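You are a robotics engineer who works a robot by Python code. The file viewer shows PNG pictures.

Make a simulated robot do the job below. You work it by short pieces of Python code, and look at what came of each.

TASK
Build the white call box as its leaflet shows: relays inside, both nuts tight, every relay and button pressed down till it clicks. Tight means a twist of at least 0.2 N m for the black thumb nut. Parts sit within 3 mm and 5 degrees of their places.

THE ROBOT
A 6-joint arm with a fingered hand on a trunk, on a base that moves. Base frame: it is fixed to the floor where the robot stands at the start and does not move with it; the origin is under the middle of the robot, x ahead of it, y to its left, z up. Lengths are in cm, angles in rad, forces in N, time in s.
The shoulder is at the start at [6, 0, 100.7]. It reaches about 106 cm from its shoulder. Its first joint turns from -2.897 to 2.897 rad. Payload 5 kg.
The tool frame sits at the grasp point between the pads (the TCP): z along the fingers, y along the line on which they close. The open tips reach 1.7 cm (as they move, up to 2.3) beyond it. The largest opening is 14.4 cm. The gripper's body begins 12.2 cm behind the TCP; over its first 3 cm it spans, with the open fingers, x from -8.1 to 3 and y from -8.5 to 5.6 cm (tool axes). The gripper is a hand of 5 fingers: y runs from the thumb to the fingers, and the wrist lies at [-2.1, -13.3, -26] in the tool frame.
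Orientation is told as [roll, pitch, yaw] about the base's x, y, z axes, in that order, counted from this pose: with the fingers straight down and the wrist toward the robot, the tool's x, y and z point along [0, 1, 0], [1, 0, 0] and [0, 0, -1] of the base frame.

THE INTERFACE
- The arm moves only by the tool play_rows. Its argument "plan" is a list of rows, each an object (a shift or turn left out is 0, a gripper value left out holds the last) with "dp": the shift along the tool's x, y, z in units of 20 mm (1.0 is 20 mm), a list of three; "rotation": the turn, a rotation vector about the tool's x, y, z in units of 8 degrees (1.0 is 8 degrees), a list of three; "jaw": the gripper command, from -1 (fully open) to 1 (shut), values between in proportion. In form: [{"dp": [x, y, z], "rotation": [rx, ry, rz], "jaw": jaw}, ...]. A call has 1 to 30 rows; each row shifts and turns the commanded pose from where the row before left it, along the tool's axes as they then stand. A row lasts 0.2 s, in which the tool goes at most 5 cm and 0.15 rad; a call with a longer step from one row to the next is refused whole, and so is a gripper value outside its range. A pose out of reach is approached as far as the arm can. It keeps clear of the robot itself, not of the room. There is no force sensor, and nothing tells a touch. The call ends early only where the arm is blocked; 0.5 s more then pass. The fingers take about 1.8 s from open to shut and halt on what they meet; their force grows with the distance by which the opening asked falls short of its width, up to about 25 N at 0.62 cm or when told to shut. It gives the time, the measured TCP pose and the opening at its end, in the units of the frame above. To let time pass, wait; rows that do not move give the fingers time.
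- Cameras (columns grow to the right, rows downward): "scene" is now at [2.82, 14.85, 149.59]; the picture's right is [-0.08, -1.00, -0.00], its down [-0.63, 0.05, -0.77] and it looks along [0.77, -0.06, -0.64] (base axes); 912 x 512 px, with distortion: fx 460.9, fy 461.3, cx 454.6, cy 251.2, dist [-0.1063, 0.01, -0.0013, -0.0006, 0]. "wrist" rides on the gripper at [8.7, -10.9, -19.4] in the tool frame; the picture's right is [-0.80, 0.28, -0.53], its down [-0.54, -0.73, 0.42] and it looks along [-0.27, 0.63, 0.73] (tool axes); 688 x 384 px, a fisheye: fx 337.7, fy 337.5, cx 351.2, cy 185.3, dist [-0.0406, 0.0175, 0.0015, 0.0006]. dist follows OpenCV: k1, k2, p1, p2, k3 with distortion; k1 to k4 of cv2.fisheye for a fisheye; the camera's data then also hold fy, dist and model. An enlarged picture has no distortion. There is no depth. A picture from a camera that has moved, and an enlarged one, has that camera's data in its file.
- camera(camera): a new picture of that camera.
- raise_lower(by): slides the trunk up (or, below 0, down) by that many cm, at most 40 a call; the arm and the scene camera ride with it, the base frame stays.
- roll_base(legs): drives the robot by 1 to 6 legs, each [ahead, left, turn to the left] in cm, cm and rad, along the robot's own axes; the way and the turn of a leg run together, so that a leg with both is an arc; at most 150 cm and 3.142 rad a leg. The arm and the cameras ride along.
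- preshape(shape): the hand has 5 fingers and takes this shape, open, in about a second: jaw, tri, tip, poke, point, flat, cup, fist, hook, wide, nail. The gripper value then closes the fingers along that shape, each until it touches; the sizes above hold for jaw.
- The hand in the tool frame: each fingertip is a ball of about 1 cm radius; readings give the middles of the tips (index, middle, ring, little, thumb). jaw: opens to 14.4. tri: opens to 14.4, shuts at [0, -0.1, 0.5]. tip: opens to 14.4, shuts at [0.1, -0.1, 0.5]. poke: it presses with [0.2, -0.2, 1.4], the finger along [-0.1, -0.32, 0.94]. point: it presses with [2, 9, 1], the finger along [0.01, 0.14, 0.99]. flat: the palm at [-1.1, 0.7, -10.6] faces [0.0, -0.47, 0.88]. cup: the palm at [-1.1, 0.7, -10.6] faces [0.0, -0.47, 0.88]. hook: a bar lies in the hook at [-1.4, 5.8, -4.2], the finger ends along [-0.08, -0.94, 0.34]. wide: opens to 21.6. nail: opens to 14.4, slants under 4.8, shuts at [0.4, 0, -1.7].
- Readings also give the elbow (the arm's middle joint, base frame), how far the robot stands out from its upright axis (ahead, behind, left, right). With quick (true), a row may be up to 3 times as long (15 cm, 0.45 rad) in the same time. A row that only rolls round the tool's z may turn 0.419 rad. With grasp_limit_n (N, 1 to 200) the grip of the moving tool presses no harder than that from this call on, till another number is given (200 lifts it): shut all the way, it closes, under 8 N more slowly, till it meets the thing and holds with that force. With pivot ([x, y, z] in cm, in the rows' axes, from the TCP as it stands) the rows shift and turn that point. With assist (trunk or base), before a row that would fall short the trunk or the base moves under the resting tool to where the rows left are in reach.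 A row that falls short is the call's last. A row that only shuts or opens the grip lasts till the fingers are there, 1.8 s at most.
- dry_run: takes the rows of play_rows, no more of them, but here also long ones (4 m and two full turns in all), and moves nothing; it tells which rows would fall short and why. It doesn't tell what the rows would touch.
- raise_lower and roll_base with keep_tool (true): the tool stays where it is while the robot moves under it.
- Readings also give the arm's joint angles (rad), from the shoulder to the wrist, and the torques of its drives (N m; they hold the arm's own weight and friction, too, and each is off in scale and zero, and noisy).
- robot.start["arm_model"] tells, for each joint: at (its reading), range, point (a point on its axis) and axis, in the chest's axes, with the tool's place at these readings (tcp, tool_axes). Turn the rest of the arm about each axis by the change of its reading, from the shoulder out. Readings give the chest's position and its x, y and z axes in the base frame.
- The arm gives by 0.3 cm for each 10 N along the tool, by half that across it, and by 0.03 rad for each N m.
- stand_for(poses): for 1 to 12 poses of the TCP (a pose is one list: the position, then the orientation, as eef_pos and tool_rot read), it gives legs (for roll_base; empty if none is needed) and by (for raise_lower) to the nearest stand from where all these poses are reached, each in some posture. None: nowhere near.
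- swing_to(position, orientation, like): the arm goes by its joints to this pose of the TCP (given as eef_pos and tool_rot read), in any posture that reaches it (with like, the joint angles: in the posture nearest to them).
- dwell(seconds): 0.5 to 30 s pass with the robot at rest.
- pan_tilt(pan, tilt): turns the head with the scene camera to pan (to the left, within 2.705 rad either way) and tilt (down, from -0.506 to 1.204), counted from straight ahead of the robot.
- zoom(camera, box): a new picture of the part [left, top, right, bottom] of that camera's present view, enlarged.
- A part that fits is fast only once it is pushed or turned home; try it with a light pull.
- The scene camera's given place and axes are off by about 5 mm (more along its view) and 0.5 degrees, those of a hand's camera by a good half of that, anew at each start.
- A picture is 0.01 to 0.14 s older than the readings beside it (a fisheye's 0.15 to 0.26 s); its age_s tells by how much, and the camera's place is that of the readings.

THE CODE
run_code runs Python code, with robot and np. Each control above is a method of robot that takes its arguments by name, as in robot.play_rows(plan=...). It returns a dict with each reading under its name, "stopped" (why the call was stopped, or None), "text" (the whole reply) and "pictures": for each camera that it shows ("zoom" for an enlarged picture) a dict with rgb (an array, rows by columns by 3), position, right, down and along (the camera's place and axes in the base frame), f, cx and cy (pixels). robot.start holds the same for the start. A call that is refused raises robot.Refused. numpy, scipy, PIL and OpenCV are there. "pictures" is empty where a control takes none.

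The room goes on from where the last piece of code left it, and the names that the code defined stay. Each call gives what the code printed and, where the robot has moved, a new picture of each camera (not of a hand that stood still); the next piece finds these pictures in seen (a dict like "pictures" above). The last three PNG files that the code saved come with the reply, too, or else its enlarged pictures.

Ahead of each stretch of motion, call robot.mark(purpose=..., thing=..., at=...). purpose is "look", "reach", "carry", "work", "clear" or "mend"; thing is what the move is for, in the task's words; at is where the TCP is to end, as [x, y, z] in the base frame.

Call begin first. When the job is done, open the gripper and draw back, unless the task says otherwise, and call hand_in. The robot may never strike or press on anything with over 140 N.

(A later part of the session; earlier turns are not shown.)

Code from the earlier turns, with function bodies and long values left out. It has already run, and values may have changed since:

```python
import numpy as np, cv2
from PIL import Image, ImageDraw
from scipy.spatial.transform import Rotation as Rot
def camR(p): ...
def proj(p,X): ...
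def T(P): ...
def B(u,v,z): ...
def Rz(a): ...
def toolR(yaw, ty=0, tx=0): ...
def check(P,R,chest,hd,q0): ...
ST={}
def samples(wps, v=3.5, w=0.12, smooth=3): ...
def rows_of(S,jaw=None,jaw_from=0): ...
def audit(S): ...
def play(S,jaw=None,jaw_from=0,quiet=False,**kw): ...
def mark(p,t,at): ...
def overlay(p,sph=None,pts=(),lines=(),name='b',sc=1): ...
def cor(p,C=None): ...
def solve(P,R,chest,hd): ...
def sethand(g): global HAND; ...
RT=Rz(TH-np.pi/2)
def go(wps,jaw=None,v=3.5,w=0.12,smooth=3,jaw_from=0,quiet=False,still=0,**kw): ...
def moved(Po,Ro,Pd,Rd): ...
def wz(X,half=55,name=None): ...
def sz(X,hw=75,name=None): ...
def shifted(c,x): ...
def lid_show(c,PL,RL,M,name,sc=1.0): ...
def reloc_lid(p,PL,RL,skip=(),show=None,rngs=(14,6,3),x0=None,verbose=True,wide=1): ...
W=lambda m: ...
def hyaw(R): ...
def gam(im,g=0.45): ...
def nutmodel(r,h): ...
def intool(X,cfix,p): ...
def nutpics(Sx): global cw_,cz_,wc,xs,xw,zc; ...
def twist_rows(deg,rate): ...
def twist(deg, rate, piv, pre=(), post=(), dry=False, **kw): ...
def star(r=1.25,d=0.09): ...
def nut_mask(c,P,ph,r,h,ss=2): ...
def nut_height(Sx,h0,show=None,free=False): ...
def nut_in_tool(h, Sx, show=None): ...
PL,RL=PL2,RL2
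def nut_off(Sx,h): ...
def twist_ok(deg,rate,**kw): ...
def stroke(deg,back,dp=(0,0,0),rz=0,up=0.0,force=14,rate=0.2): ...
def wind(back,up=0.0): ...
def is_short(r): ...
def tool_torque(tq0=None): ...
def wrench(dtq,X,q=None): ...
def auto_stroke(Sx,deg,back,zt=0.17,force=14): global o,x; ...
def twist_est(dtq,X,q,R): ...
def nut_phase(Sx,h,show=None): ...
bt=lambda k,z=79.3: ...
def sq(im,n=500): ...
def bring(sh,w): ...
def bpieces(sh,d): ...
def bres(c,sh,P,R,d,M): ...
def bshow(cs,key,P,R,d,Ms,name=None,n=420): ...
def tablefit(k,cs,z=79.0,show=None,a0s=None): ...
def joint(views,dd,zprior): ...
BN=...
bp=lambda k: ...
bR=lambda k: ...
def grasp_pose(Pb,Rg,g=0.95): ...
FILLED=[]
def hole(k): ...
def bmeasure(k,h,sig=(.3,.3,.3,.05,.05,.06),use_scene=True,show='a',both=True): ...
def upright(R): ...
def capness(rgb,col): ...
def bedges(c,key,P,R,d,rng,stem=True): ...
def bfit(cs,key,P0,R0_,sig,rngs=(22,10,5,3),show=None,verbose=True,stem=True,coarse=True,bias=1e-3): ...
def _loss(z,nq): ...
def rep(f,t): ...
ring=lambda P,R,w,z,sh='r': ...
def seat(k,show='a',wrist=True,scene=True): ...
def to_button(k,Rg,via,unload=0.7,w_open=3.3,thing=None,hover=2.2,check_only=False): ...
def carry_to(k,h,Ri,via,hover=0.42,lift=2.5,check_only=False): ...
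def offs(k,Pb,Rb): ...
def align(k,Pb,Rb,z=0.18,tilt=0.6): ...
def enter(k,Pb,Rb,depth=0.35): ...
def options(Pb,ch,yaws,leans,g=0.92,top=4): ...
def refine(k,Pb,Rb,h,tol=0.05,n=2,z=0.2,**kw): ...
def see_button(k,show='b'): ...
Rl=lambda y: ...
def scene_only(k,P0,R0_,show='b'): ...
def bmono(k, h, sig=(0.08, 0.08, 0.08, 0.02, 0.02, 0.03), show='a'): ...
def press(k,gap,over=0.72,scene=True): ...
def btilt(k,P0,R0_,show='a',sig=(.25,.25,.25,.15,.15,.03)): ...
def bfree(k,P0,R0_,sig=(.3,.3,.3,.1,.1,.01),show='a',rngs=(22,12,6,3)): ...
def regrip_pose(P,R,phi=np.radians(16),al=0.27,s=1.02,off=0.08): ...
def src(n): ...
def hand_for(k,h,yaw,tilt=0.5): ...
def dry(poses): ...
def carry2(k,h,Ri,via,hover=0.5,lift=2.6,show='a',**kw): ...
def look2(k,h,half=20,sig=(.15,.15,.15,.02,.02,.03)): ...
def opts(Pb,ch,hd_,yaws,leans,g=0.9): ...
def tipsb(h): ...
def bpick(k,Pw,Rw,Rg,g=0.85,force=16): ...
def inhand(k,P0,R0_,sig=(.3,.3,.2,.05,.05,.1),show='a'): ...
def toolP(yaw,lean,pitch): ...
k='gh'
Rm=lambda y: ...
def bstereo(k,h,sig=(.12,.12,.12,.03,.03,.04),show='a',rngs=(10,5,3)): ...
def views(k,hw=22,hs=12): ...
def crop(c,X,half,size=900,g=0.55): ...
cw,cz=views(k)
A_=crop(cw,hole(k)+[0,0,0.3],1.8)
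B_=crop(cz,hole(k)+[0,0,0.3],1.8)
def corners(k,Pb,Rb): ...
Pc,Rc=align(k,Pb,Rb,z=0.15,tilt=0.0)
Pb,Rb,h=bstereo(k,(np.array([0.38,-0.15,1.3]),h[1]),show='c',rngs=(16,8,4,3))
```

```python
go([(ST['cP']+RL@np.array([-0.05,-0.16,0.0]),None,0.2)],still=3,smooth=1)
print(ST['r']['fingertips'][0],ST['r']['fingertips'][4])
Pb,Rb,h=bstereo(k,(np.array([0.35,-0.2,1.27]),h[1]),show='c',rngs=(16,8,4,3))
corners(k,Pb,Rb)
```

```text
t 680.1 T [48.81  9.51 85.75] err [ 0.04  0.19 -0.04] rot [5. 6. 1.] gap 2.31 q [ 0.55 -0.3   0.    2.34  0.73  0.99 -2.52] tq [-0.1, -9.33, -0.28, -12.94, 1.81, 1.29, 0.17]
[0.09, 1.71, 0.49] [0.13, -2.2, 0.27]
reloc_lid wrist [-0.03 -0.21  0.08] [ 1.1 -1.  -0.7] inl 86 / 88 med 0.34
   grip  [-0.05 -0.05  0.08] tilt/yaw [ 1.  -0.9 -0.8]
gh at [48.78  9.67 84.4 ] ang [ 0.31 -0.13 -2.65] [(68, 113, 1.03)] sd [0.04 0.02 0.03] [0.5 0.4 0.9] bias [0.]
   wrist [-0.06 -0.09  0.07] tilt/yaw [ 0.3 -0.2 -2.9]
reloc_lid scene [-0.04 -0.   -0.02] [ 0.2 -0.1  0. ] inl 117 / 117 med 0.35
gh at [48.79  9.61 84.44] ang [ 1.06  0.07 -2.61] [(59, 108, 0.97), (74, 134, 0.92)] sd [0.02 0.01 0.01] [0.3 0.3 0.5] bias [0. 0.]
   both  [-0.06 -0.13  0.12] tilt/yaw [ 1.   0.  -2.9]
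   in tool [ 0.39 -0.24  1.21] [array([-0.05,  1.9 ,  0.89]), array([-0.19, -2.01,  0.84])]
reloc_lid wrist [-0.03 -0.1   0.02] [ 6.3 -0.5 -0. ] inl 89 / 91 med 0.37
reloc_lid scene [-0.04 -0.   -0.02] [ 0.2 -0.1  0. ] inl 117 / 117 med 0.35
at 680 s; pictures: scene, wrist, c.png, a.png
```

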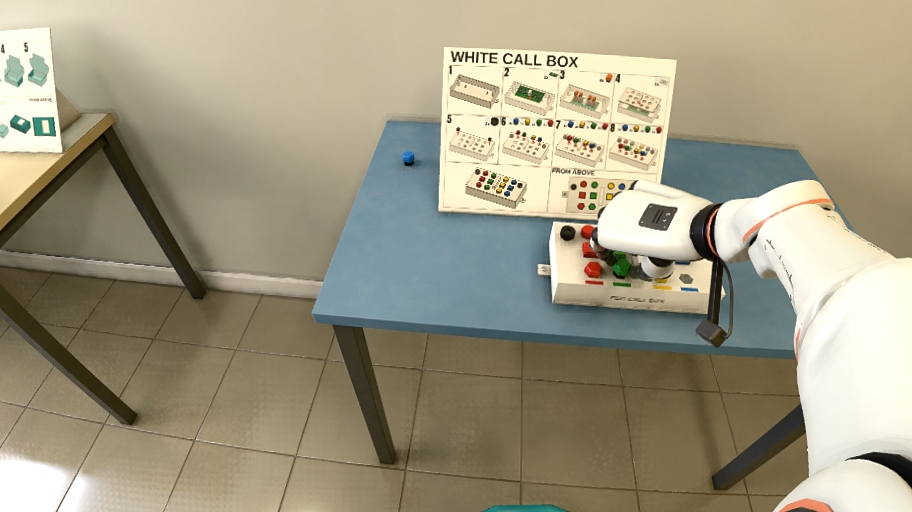

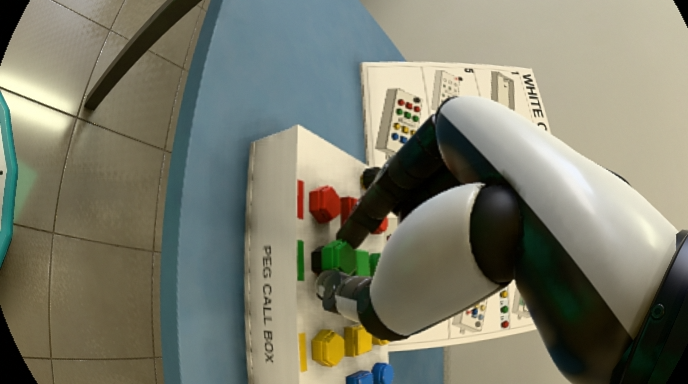

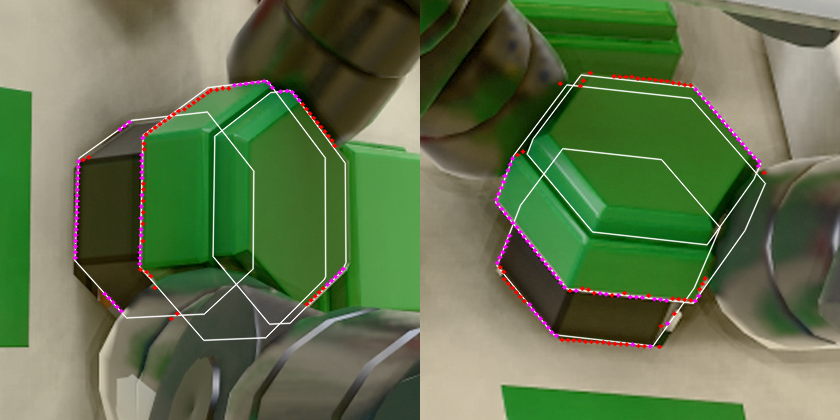

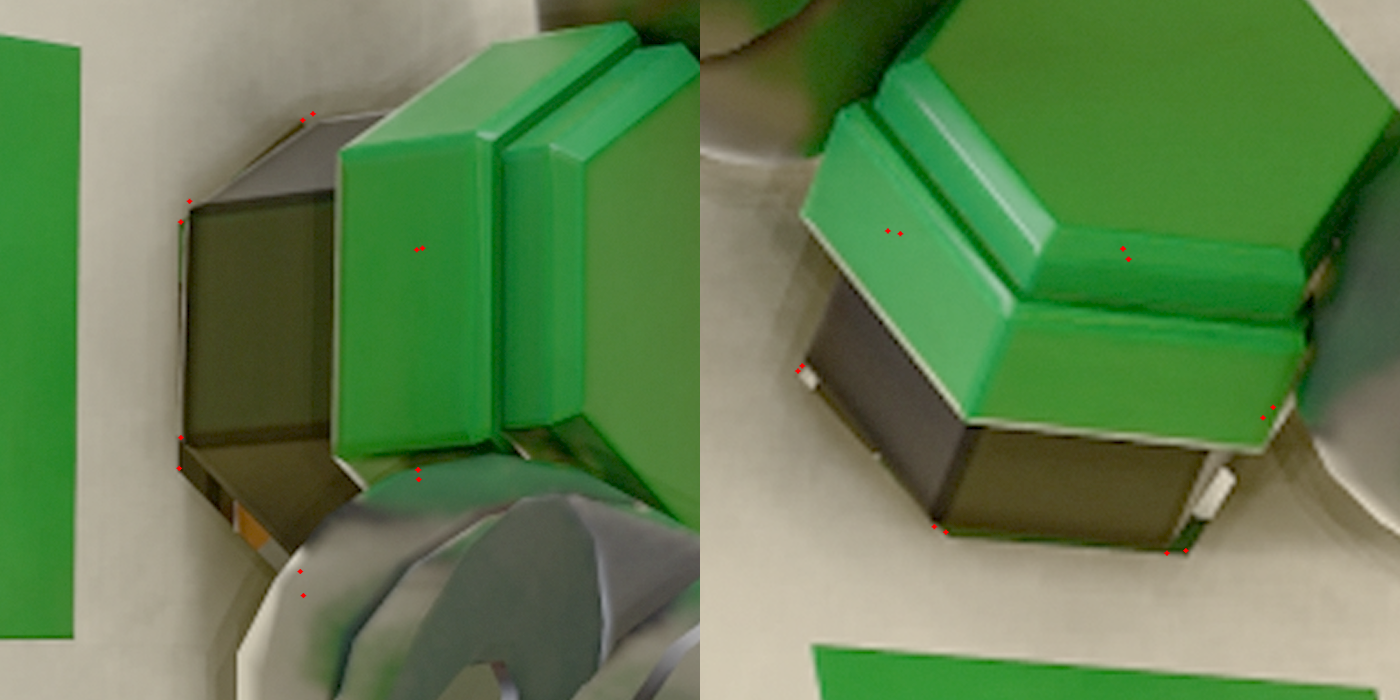

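```python
tq0=np.array(ST['r']['joint torques'])
E_=hole(k)+RL@np.array([-0.04,-0.04,0.04])
Pc,Rc=moved(E_,np.eye(3),hole(k)+[0,0,0.02],Rz(np.radians(1.5)))
go([(Pc,Rc,0.1),(Pc-[0,0,0.45],Rc,0.18)],still=3,smooth=1)
dt=np.array(ST['r']['joint torques'])-tq0;print('F',RT.T@wrench(dt,hole(k))[0][:3],ST['r']['fingertips'][0],ST['r']['fingertips'][4])
P0=ST['P']+ST['R']@h[0];corners(k,P0,ST['R']@h[1])
```

```text
t 682.0 T [48.62  9.56 85.27] err [-0.04  0.4  -0.05] rot [-2.  4. -3.] gap 1.84 q [ 0.55 -0.28  0.    2.34  0.73  1.   -2.56] tq [0.56, -9.65, -0.17, -12.68, 1.75, 1.0, 0.04]
F [ 0.83 -2.11 -0.72] [0.06, 1.42, 0.43] [0.05, -1.71, 0.26]
reloc_lid wrist [-0.01 -0.21  0.1 ] [ 0.6 -1.  -1.6] inl 81 / 82 med 0.36
reloc_lid scene [-0.04 -0.   -0.01] [ 0.1 -0.1 -0.1] inl 112 / 112 med 0.36
at 682 s; pictures: scene, wrist, a.png
```

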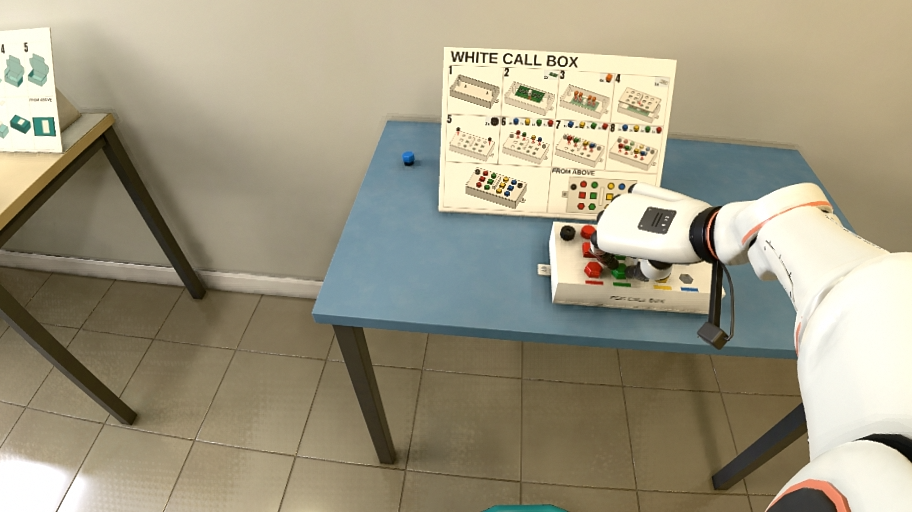

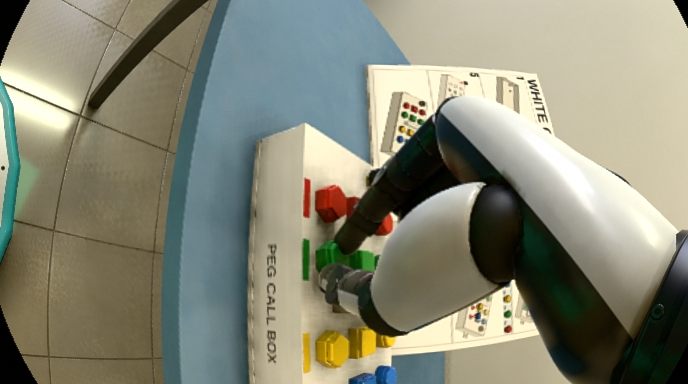

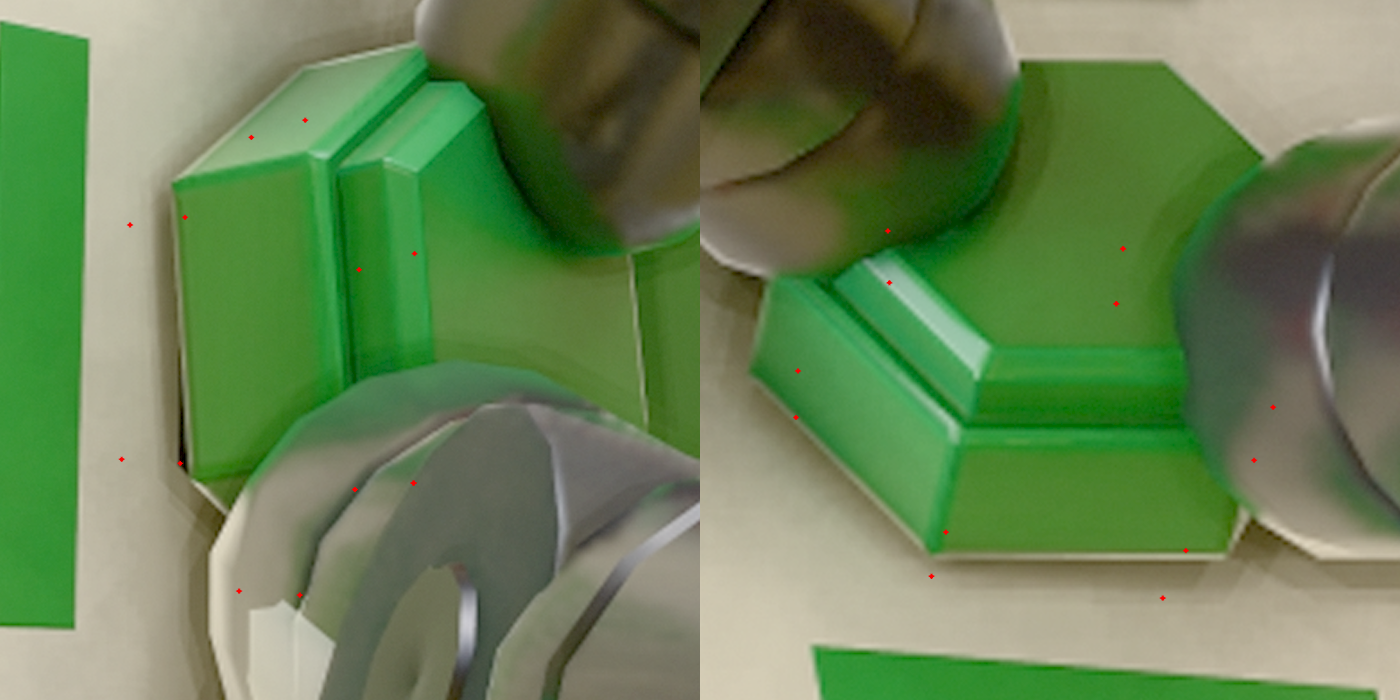

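```python
Pq,Rq,_,_=bfree(k,hole(k)+[0,0,0.22],RL,sig=(.06,.06,.2,.05,.05,.08),rngs=(16,8,4,3))
print(offs(k,Pq,Rq),Rot.from_matrix(RL.T@Rq).as_euler('xyz',degrees=True))
print([RL.T@(ST['P']+ST['R']@np.array(t)-hole(k)) for t in (ST['r']['fingertips'][0],ST['r']['fingertips'][4])])
```

```text
reloc_lid wrist [-0.01 -0.21  0.1 ] [ 0.5 -1.  -1.5] inl 81 / 81 med 0.36
reloc_lid scene [-0.04 -0.   -0.02] [ 0.1 -0.1 -0.2] inl 112 / 112 med 0.4
gh at [48.8   9.75 83.34] ang [-2.28 -3.91  2.21] [(32, 50, 0.89), (59, 77, 0.37)] sd [0.02 0.01 0.02] [0.9 0.5 0.6] bias [0. 0.]
underside [-3.25 -4.31  0.12] axis [-0.07  0.04  1.  ] tilt 4.525704788168703
[ 0.03 -0.06 -0.99] [-2.38 -3.95  2.  ]
[array([-1.44,  0.61,  1.73]), array([ 1.3 , -0.92,  1.69])]
at 682 s; pictures: a.png
```

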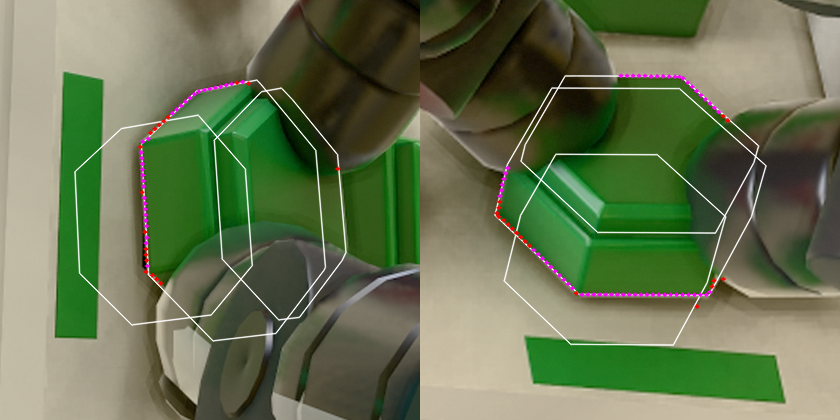

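```python
press(k,0.12,over=0.75)
print(ST['gap'],[RL.T@(ST['P']+ST['R']@np.array(t)-hole(k)) for t in (ST['r']['fingertips'][0],ST['r']['fingertips'][4])],is_short(ST['r']))
Pq,Rq,_,_=bfree(k,hole(k)+[0,0,0.04],RL,sig=(.06,.06,.2,.05,.05,.08),rngs=(12,6,4,3),show='b')
```

```text
t 683.9 T [48.63  9.51 85.24] err [-0.09  0.37  0.79] rot [-1. -2. -3.] gap 1.44 q [ 0.55 -0.28  0.    2.34  0.74  0.99 -2.56] tq [0.0, -2.49, -0.27, -6.11, -0.09, 0.22, 0.21]
F [  0.48   2.96 -16.16] [0.16, 1.31, 0.42] [-0.16, -1.8, 0.36]
gh wrist gap under cap 0.04 60
gh scene gap under cap -0.02 78
1.44 [array([-1.38,  0.42,  1.66]), array([ 1.5 , -0.81,  1.67])] []
reloc_lid wrist [ 0.   -0.16  0.11] [ 0.8 -0.3  0.1] inl 78 / 78 med 0.35
reloc_lid scene [-0.05 -0.   -0.02] [ 0.1 -0.1  0. ] inl 112 / 112 med 0.4
gh at [48.86  9.72 83.26] ang [ 0.09 -0.09  1.18] [(39, 62, 0.44), (60, 78, 0.49)] sd [0.02 0.01 0.01] [0.6 0.4 0.7] bias [0. 0.]
underside [-3.19 -4.34  0.04] axis [-0. -0.  1.] tilt 0.13210557084710742
at 685 s; pictures: scene, wrist, a.png, b.png
```

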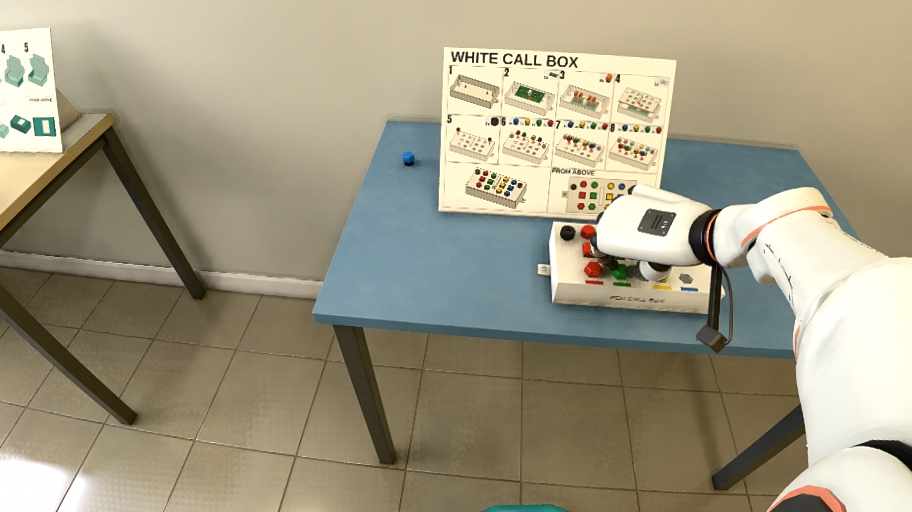

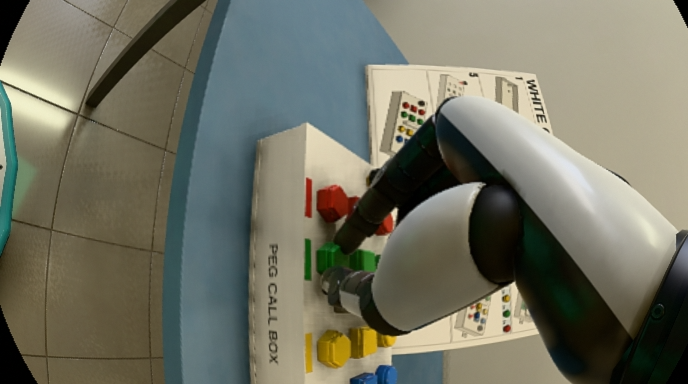

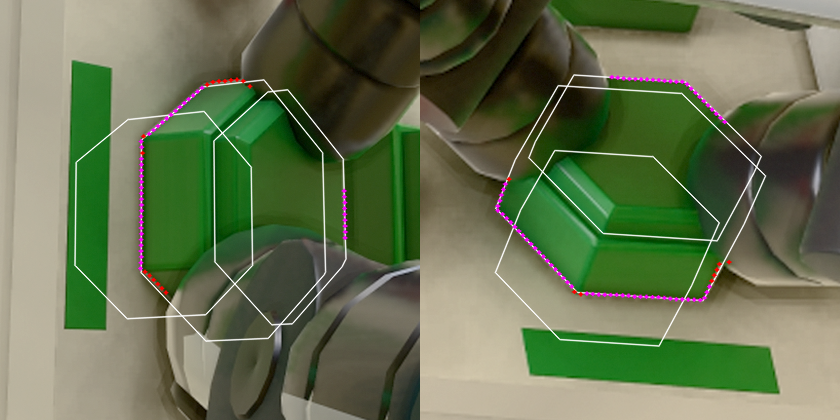

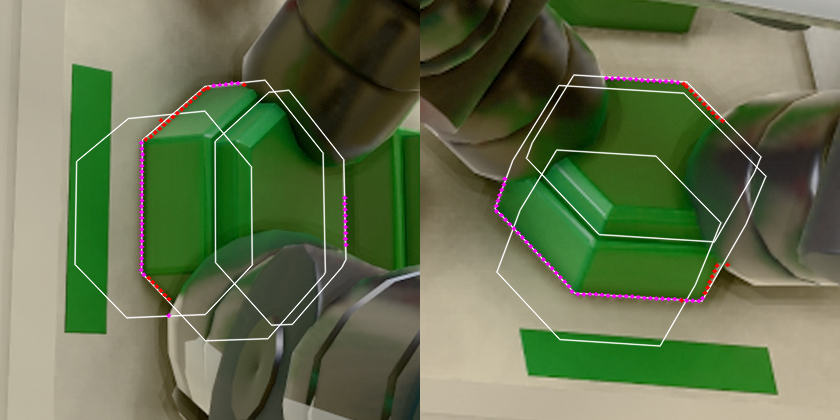

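```python
FILLED.append(('h',1))
ch=ST['chest'];hd=ST['hd']
k='bh';Rg=toolR(np.radians(49),-0.29)
via=[(B(42,11,89.6),toolP(59,-0.42,-0.06),3.0),(B(17,18.5,88.5),toolR(np.radians(52),-0.33),3.9),(B(8,29,87),Rg,3.7),(B(8.2,38,86),Rg,3.2)]
to_button(k,Rg,via,unload=1.3,check_only=True)
Pg=grasp_pose(bp(k),Rg,0.9);print(check(Pg,Rg,ch,hd,solve(Pg,Rg,ch,hd)))
Ri=toolR(np.radians(60),-0.29)
r=robot.dry_run(plan=rows_of([(ST['cP']+[0,0,4],ST['cR'])]+[(p,r_) for p,r_,_ in via]+[(Pg+[0,0,4],Rg),(Pg,Rg),(B(8,29,87),Rg),(B(17,18.5,88.5),Rg),(hole(k)+[0,0,5.8],Ri),(hole(k)+[0,0,0.7],Ri)]));print(r['text'][:200])
assert r['text'].startswith('every row')
c=cor(sz(bp(k)+[0,0,.4],16));f=bfit([c],k,bp(k),bR(k),[.3,.3,.02,1e-4,1e-4,.05],show=None)
to_button(k,Rg,via,unload=1.3,w_open=2.4,thing=BN['gh'])
c=cor(wz(bp(k)+[0,0,.4],38))
f=bfit([c],k,bp(k)+[0,0,.1],bR(k),[.3,.3,.1,1e-4,1e-4,.05],show='b',coarse=False,rngs=(30,14,6,3))
Pw,Rw=f[0],f[1]
z=sz(B(14,38,95),90,'a')
```

```text
{'e': np.float64(0.0), 'm': np.float64(0.22), 'q5': np.float64(0.57), 'dq': np.float64(0.21), 'leaf': (np.float64(2.8), 'hand5'), 'wall': (np.float64(14.0), 'hand18'), 'q': array([-0.31,  0.88,  0.  ,  0.79, -0.15,  0.9 , -0.83]), 'n': 24}
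{'q': array([-0.31,  0.88,  0.  ,  0.84, -0.13,  0.84, -0.82]), 'e': np.float64(0.0), 'm': np.float64(0.81), 'leaf': (np.float64(2.4), 'hand2'), 'wall': (np.float64(14.0), 'hand18')}
every row is in reach
fingertips at the last pose, as now bent (base frame): [[67.1, -48.4, 83.3], [65.9, -50.1, 91.5], [67.7, -50.7, 93.2], [69.1, -51.1, 94.4], [67.0, -51.5, 83.6]]
bh at [ 8.8  42.94 79.06] ang [  0.     0.   -10.89] [(155, 179, 0.47)] sd [0.04 0.03 0.03] [0.  0.  0.4] bias [0.]
{'e': np.float64(0.0), 'm': np.float64(0.23), 'q5': np.float64(0.57), 'leaf': (np.float64(2.8), 'hand5'), 'wall': (np.float64(14.0), 'hand18'), 'n': 23}
t 691.8 T [ 8.72 42.71 82.93] err [-0.05  0.2   0.07] rot [ 0.  3. -4.] gap 3.98 q [-0.31  0.87  0.    0.81 -0.16  0.9  -0.82] tq [0.59, -36.31, -0.25, -16.21, 0.22, -1.86, -0.03]
[]
bh at [ 8.96 42.63 79.25] ang [  0.    -0.   -11.16] [(116, 124, 0.15)] sd [0.02 0.01 0.02] [0.  0.  0.3] bias [0.]
at 692 s; pictures: scene, wrist, b.png, a.png
```

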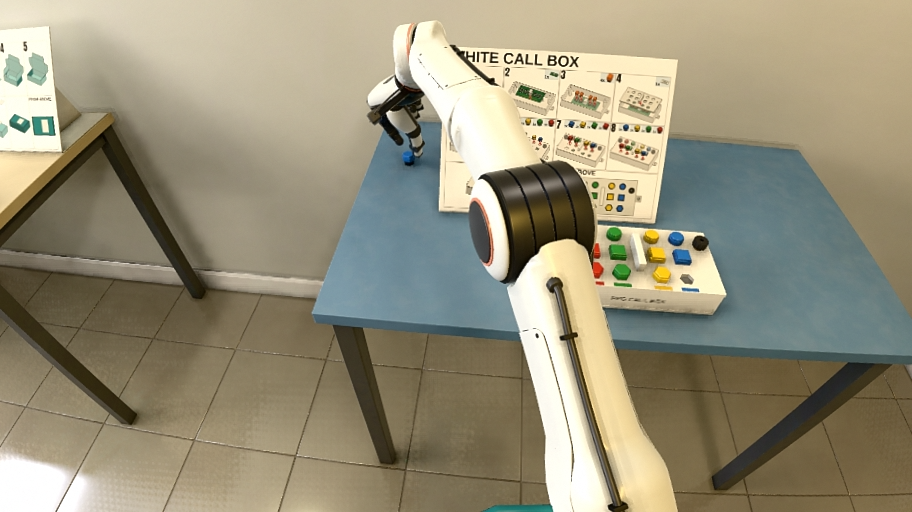

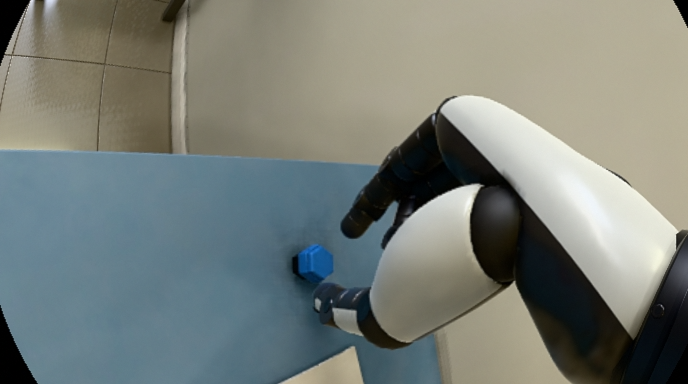

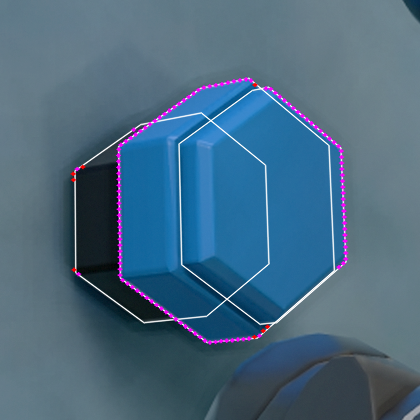

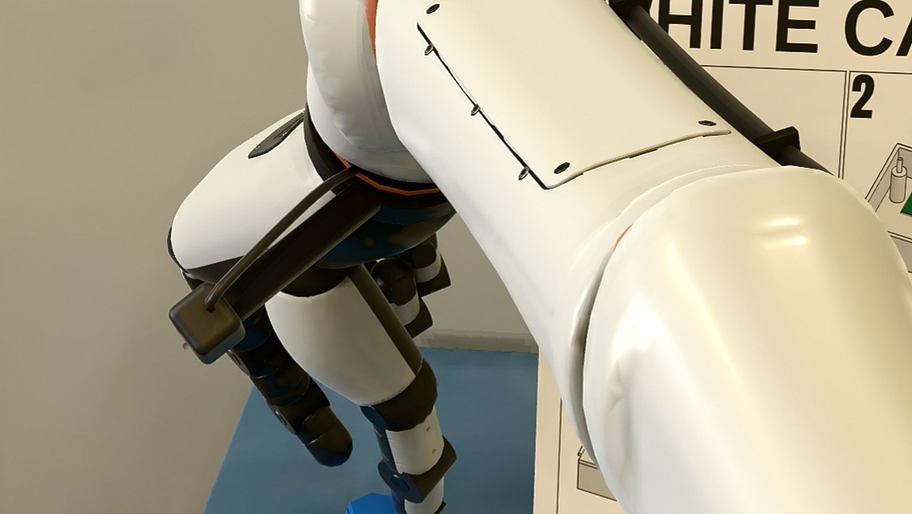

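```python
d=Pw-c['position'];Pw=0.6*Pw+0.4*(Pw+d*(79.17-Pw[2])/d[2])
if bpick(k,Pw,Rw,Rg,g=0.92,force=16):
    hb_=inhand(k,Pw,Rw)
    print('tips about the button',tipsb(hb_))
```

```text
bh at [ 9.08 42.67 79.09] ang [  0.05  -0.09 -11.28] [(116, 151, 0.34)] sd [0.02 0.01 0.02] [0.2 0.2 0.3] bias [-0.]
before closing, off by [ 0.1  -0.02 -0.03] z -0.0
grip gap 2.09 tips [0.15, 1.84, 0.55] [-0.01, -2.19, 0.43] None
t 694.9 T [ 9.06 42.6  80.7 ] err [ 0.16 -0.13 -0.1 ] rot [-3. -2.  2.] gap 2.09 q [-0.3   0.86  0.    0.87 -0.13  0.83 -0.81] tq [0.16, -35.07, -0.26, -15.84, 0.32, -1.79, 0.01]
bh at [ 9.16 42.49 79.26] ang [  0.26   0.8  -10.75] [(110, 130, 0.33)] sd [0.03 0.01 0.03] [0.3 0.3 0.4] bias [-0.]
in tool [ 0.43 -0.14  1.37]
tips about the button [array([0.03, 2.  , 0.83]), array([ 0.15, -2.03,  1.06])]
at 695 s; pictures: scene, wrist, c.png, a.png
```

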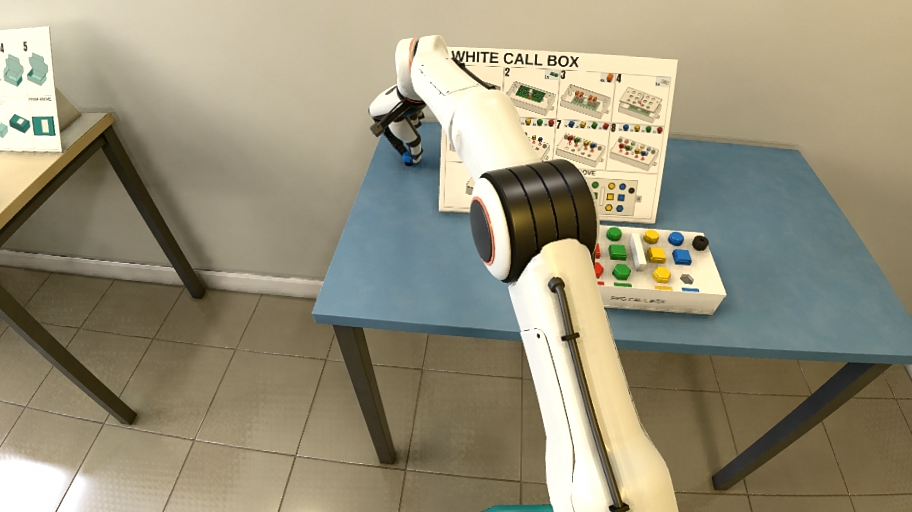

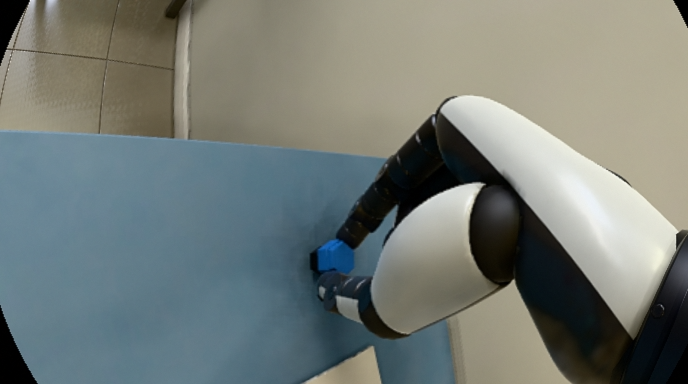

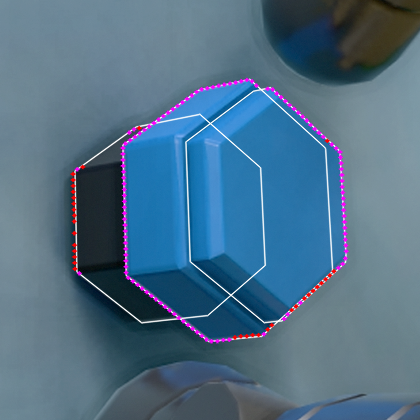

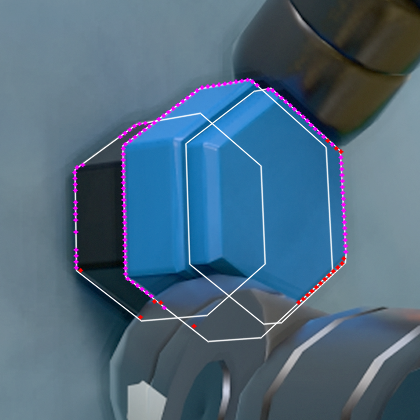

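```python
hb_=(np.array([0.40,-0.08,1.43]),hb_[1])
Ri=hand_for(k,hb_,60,tilt=0.5)
Rm=lambda y:Rz(np.radians(y-hyaw(Ri)))@Ri
Pt=hole(k)+[0,0,1.11+0.5]-Ri@hb_[0];P0=ST['cP'];sethand(2.4)
S=samples([(P0+[0,0,2.6],None,1.3),(B(8.3,37,86),Rm(49),2.8),(B(8.3,28,87),Rm(50),3.5),(B(17,17.5,88.3),Rm(52),3.7),(B(38,10,89),Rm(57),3.8),(B(56,9.7,89),Ri,3.6),(Pt+[0,0,1.7],Ri,2.5),(Pt,Ri,0.8)]);a=audit(S);print({x:a[x] for x in('e','m','q5','leaf','wall','n')})
assert a['e']<.01 and a['leaf'][0]>1.5
mark('carry',BN[k],Pt-[0,0,1.6]);r=play(S+[S[-1]]*3);print(is_short(r),r['fingertips'][0],r['fingertips'][4])
Pb,Rb,h=bstereo(k,hb_,show='c',rngs=(20,10,5,3),sig=(.2,.2,.2,.04,.04,.05))
corners(k,Pb,Rb)
```

```text
hand yaw 60.1 corr 0.1
{'e': np.float64(0.0), 'm': np.float64(0.39), 'q5': np.float64(0.62), 'leaf': (np.float64(2.7), 'hand2'), 'wall': (np.float64(14.1), 'hand18'), 'n': 27}
t 701.8 T [59.85 10.15 86.13] err [ 0.44 -0.25 -0.17] rot [-2. -2.  2.] gap 2.04 q [ 0.73 -0.03  0.    2.    0.4   1.3  -2.49] tq [0.04, -16.44, -0.28, -13.27, 2.23, 1.12, 0.03]
[] [0.07, 1.87, 0.57] [0.1, -2.07, 0.37]
reloc_lid wrist [-0.   -0.02 -0.02] [ 2.3 -6.9  1.7] inl 97 / 98 med 0.31
   grip  [0.31 0.17 0.23] tilt/yaw [-0.3  0.4  0.3]
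bh at [59.57 10.11 84.38] ang [-0.31  1.56 -0.88] [(71, 99, 0.43)] sd [0.04 0.02 0.05] [0.4 0.4 0.4] bias [-0.]
   wrist [-0.01  0.29  0.07] tilt/yaw [-0.3  1.5 -1.2]
reloc_lid scene [-0.03 -0.01 -0.  ] [ 0.1 -0.1  0.3] inl 93 / 98 med 0.45
bh at [59.58 10.03 84.46] ang [ 1.01  2.01 -0.7 ] [(65, 98, 0.53), (82, 136, 0.96)] sd [0.01 0.   0.01] [0.3 0.3 0.3] bias [ 0. -0.]
   both  [-0.01  0.24  0.14] tilt/yaw [ 1.   1.9 -1. ]
   in tool [0.53 0.19 1.48] [array([0.18, 1.73, 0.92]), array([ 0.09, -2.2 ,  1.3 ])]
reloc_lid wrist [-0.01 -0.09  0.  ] [ 0.2 -6.5  1.8] inl 98 / 99 med 0.32
reloc_lid scene [-0.03 -0.01 -0.  ] [ 0.1 -0.1  0.3] inl 93 / 98 med 0.44
at 703 s; pictures: scene, wrist, c.png, a.png
```

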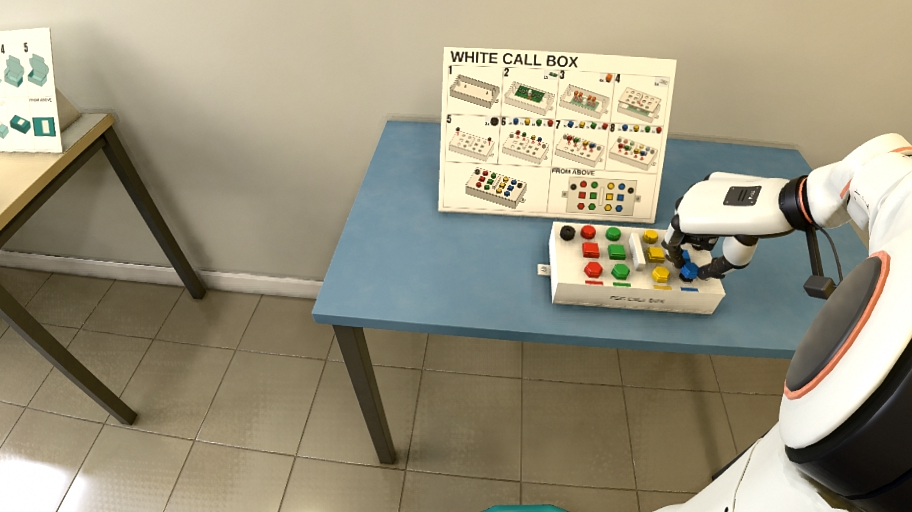

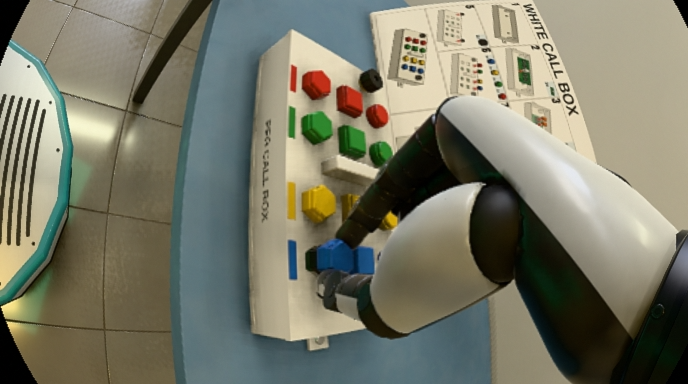

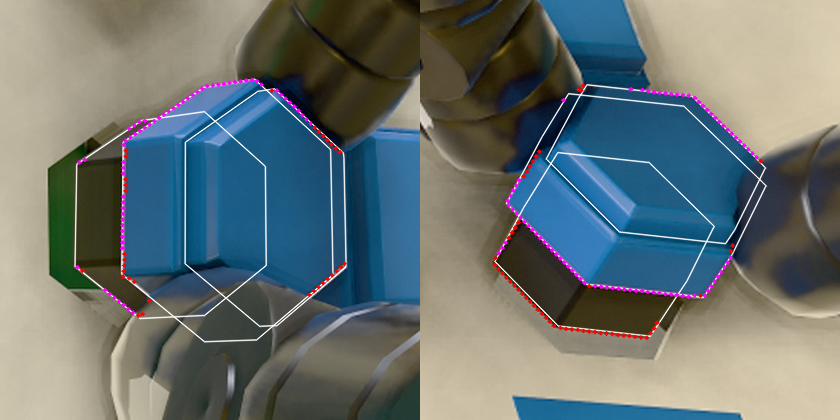

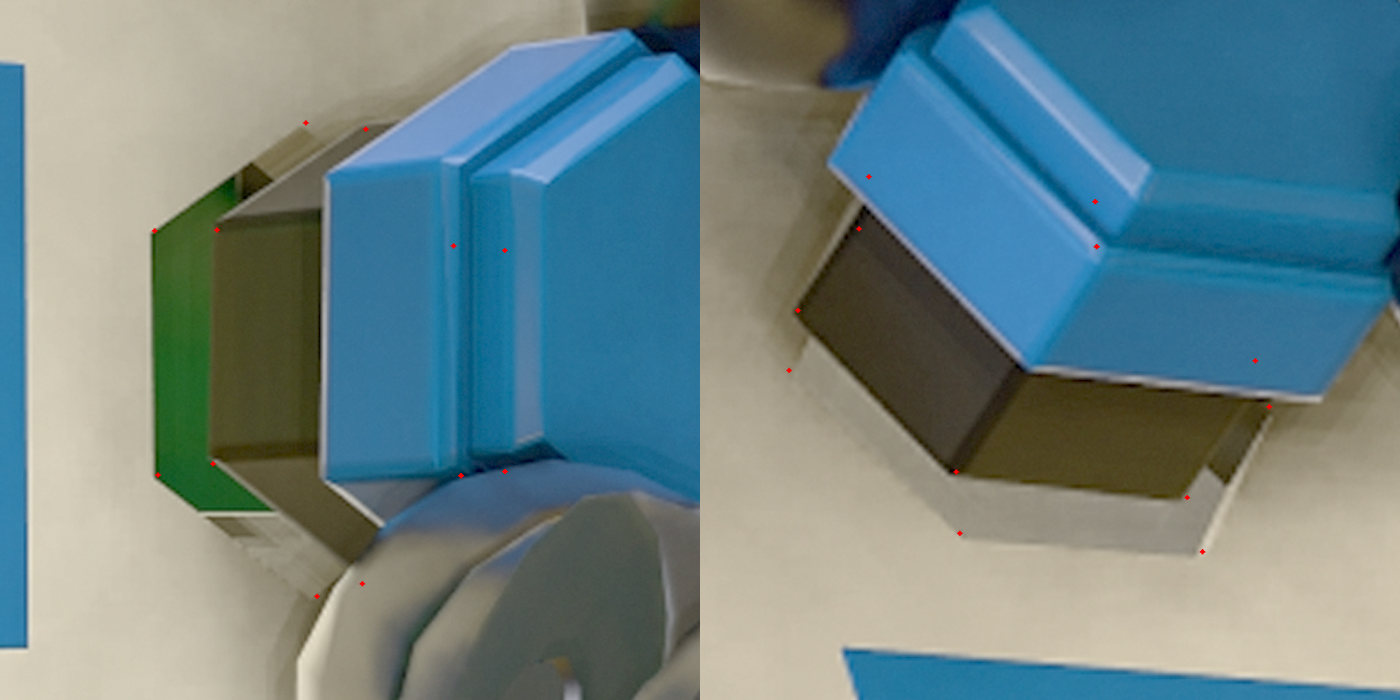

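```python
Pb=Pb+RL@np.array([-0.025,-0.02,0.02])
Pc,Rc=align(k,Pb,Rb,z=0.16,tilt=0.6)
go([(Pc,Rc,0.2)],still=3,smooth=1)
print(ST['r']['fingertips'][0],ST['r']['fingertips'][4])
Pb,Rb,h=bstereo(k,h,show='c',rngs=(18,8,4,3),sig=(.2,.2,.2,.04,.04,.05))
corners(k,Pb,Rb)
```

```text
t 704.0 T [59.74  9.9  86.09] err [ 0.35 -0.19 -0.2 ] rot [ 1. -4.  2.] gap 2.04 q [ 0.73 -0.03  0.    2.    0.38  1.3  -2.49] tq [0.22, -15.46, -0.24, -13.78, 2.13, 1.22, 0.04]
[0.07, 1.87, 0.57] [0.1, -2.07, 0.37]
reloc_lid wrist [-0.   -0.13  0.09] [ 0.2 -5.9 -0.9] inl 97 / 97 med 0.34
   grip  [-0.14  0.04  0.07] tilt/yaw [ 0.6  0.7 -0. ]
bh at [59.55  9.85 84.41] ang [0.06 0.36 0.31] [(69, 111, 0.6)] sd [0.03 0.02 0.04] [0.4 0.5 0.5] bias [-0.]
   wrist [-0.    0.04  0.1 ] tilt/yaw [0.  0.3 0. ]
reloc_lid scene [-0.01 -0.02  0.02] [ 0.  -0.3  0.6] inl 89 / 97 med 0.42
bh at [59.56  9.83 84.42] ang [0.4  0.6  0.04] [(61, 111, 1.09), (64, 145, 1.6)] sd [0.01 0.   0.01] [0.3 0.5 0.4] bias [ 0. -0.]
   both  [-0.    0.03  0.1 ] tilt/yaw [ 0.4  0.5 -0.2]
   in tool [0.47 0.07 1.47] [array([0.12, 1.85, 0.9 ]), array([ 0.04, -2.08,  1.26])]
reloc_lid wrist [-0.   -0.12  0.09] [ 0.2 -5.9 -0.9] inl 96 / 96 med 0.35
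reloc_lid scene [-0.01 -0.02  0.02] [ 0.  -0.3  0.6] inl 89 / 97 med 0.42
at 704 s; pictures: scene, wrist, c.png, a.png
```

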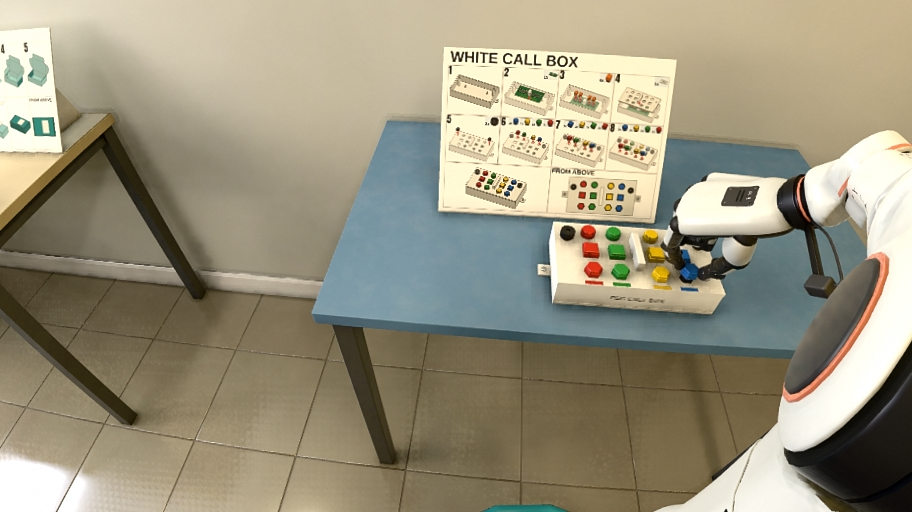

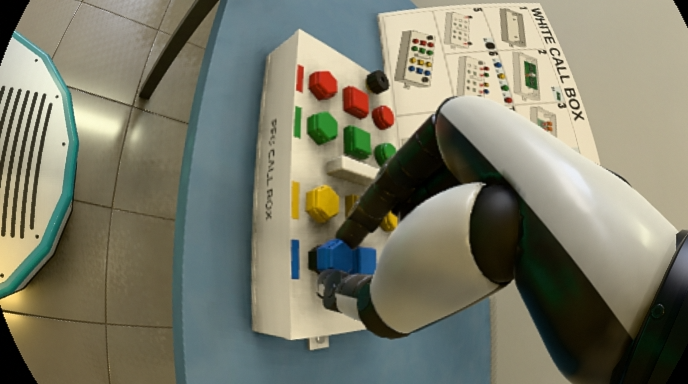

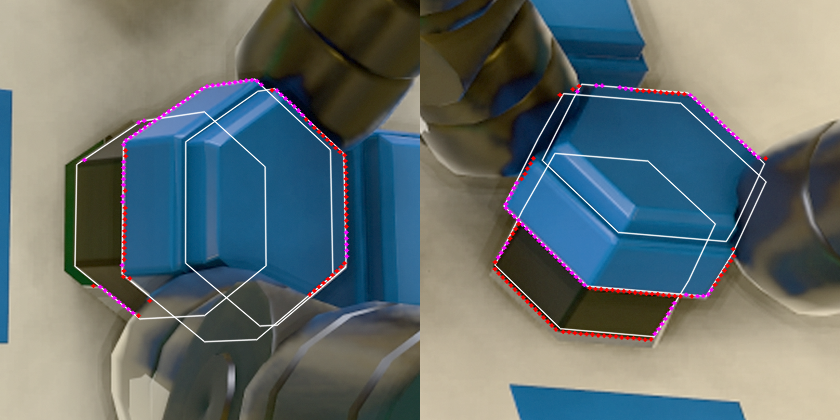

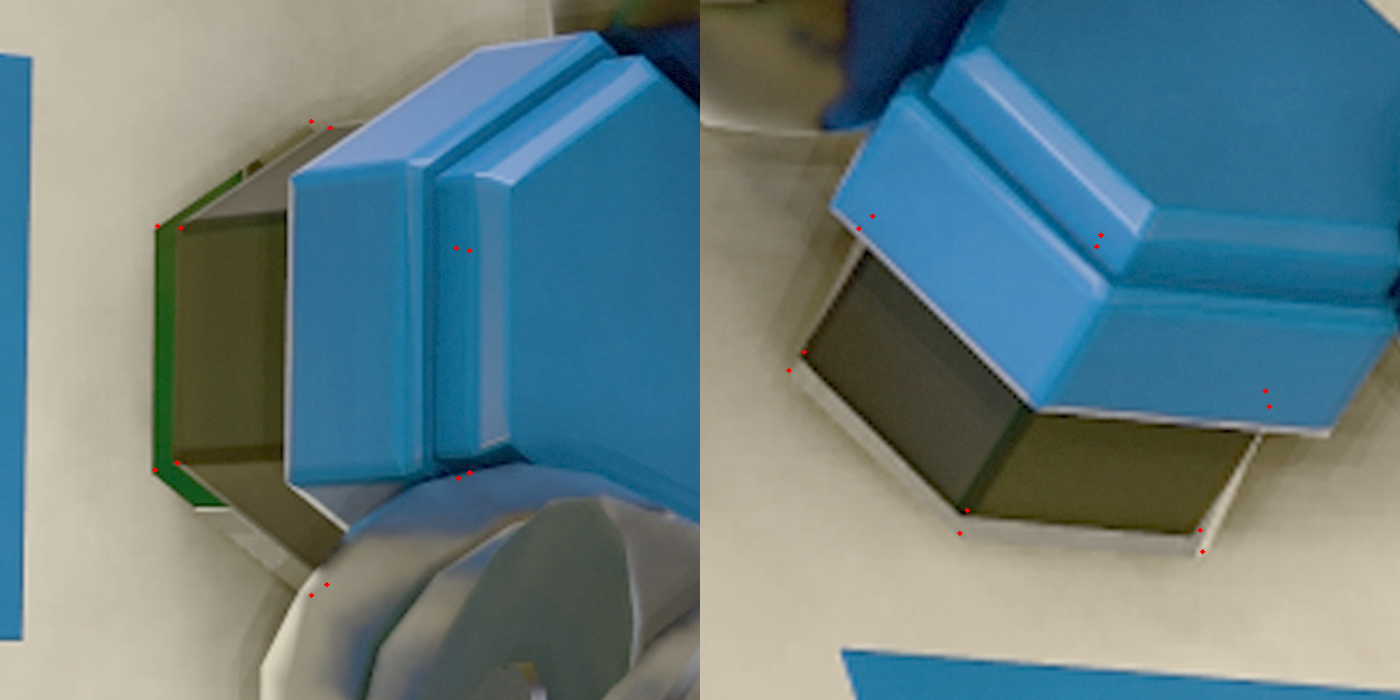

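```python
tq0=np.array(ST['r']['joint torques'])
enter(k,Pb+RL@np.array([-0.02,-0.01,0]),Rb,depth=0.45)
print(ST['r']['fingertips'][0],ST['r']['fingertips'][4])
P0=ST['P']+ST['R']@h[0];corners(k,P0,ST['R']@h[1])
Pq,Rq,_,_=bfree(k,hole(k)+[0,0,0.6],RL,sig=(.06,.06,.3,.04,.04,.04),rngs=(24,10,4,3),show='b')
```

```text
t 705.3 T [59.68  9.82 85.64] err [ 0.26 -0.15 -0.1 ] rot [ 1. -4.  2.] gap 2.02 q [ 0.73 -0.03  0.    2.01  0.39  1.29 -2.5 ] tq [0.5, -15.68, -0.19, -13.78, 2.17, 1.25, -0.03]
dtq [ 0.28 -0.22  0.05  0.    0.04  0.03 -0.07] F [ 0.33 -1.    0.12]
[0.07, 1.87, 0.57] [0.1, -2.07, 0.37]
reloc_lid wrist [-0.01 -0.19  0.04] [-0.2 -1.7  0.1] inl 93 / 94 med 0.36
reloc_lid scene [-0.03 -0.01 -0.  ] [ 0.1 -0.2  0.3] inl 95 / 96 med 0.42
reloc_lid wrist [-0.01 -0.19  0.05] [ 0.  -1.9  0.3] inl 88 / 88 med 0.32
reloc_lid scene [-0.02 -0.02  0.01] [ 0.  -0.2  0.4] inl 88 / 88 med 0.42
bh at [59.55  9.75 83.97] ang [-0.3   0.45  0.04] [(55, 101, 1.05), (69, 112, 0.77)] sd [0.01 0.01 0.01] [0.5 0.5 0.5] bias [0. 0.]
underside [ 7.5  -4.36  0.77] axis [0.01 0.01 1.  ] tilt 0.5448981596836616
at 705 s; pictures: scene, wrist, a.png, b.png
```

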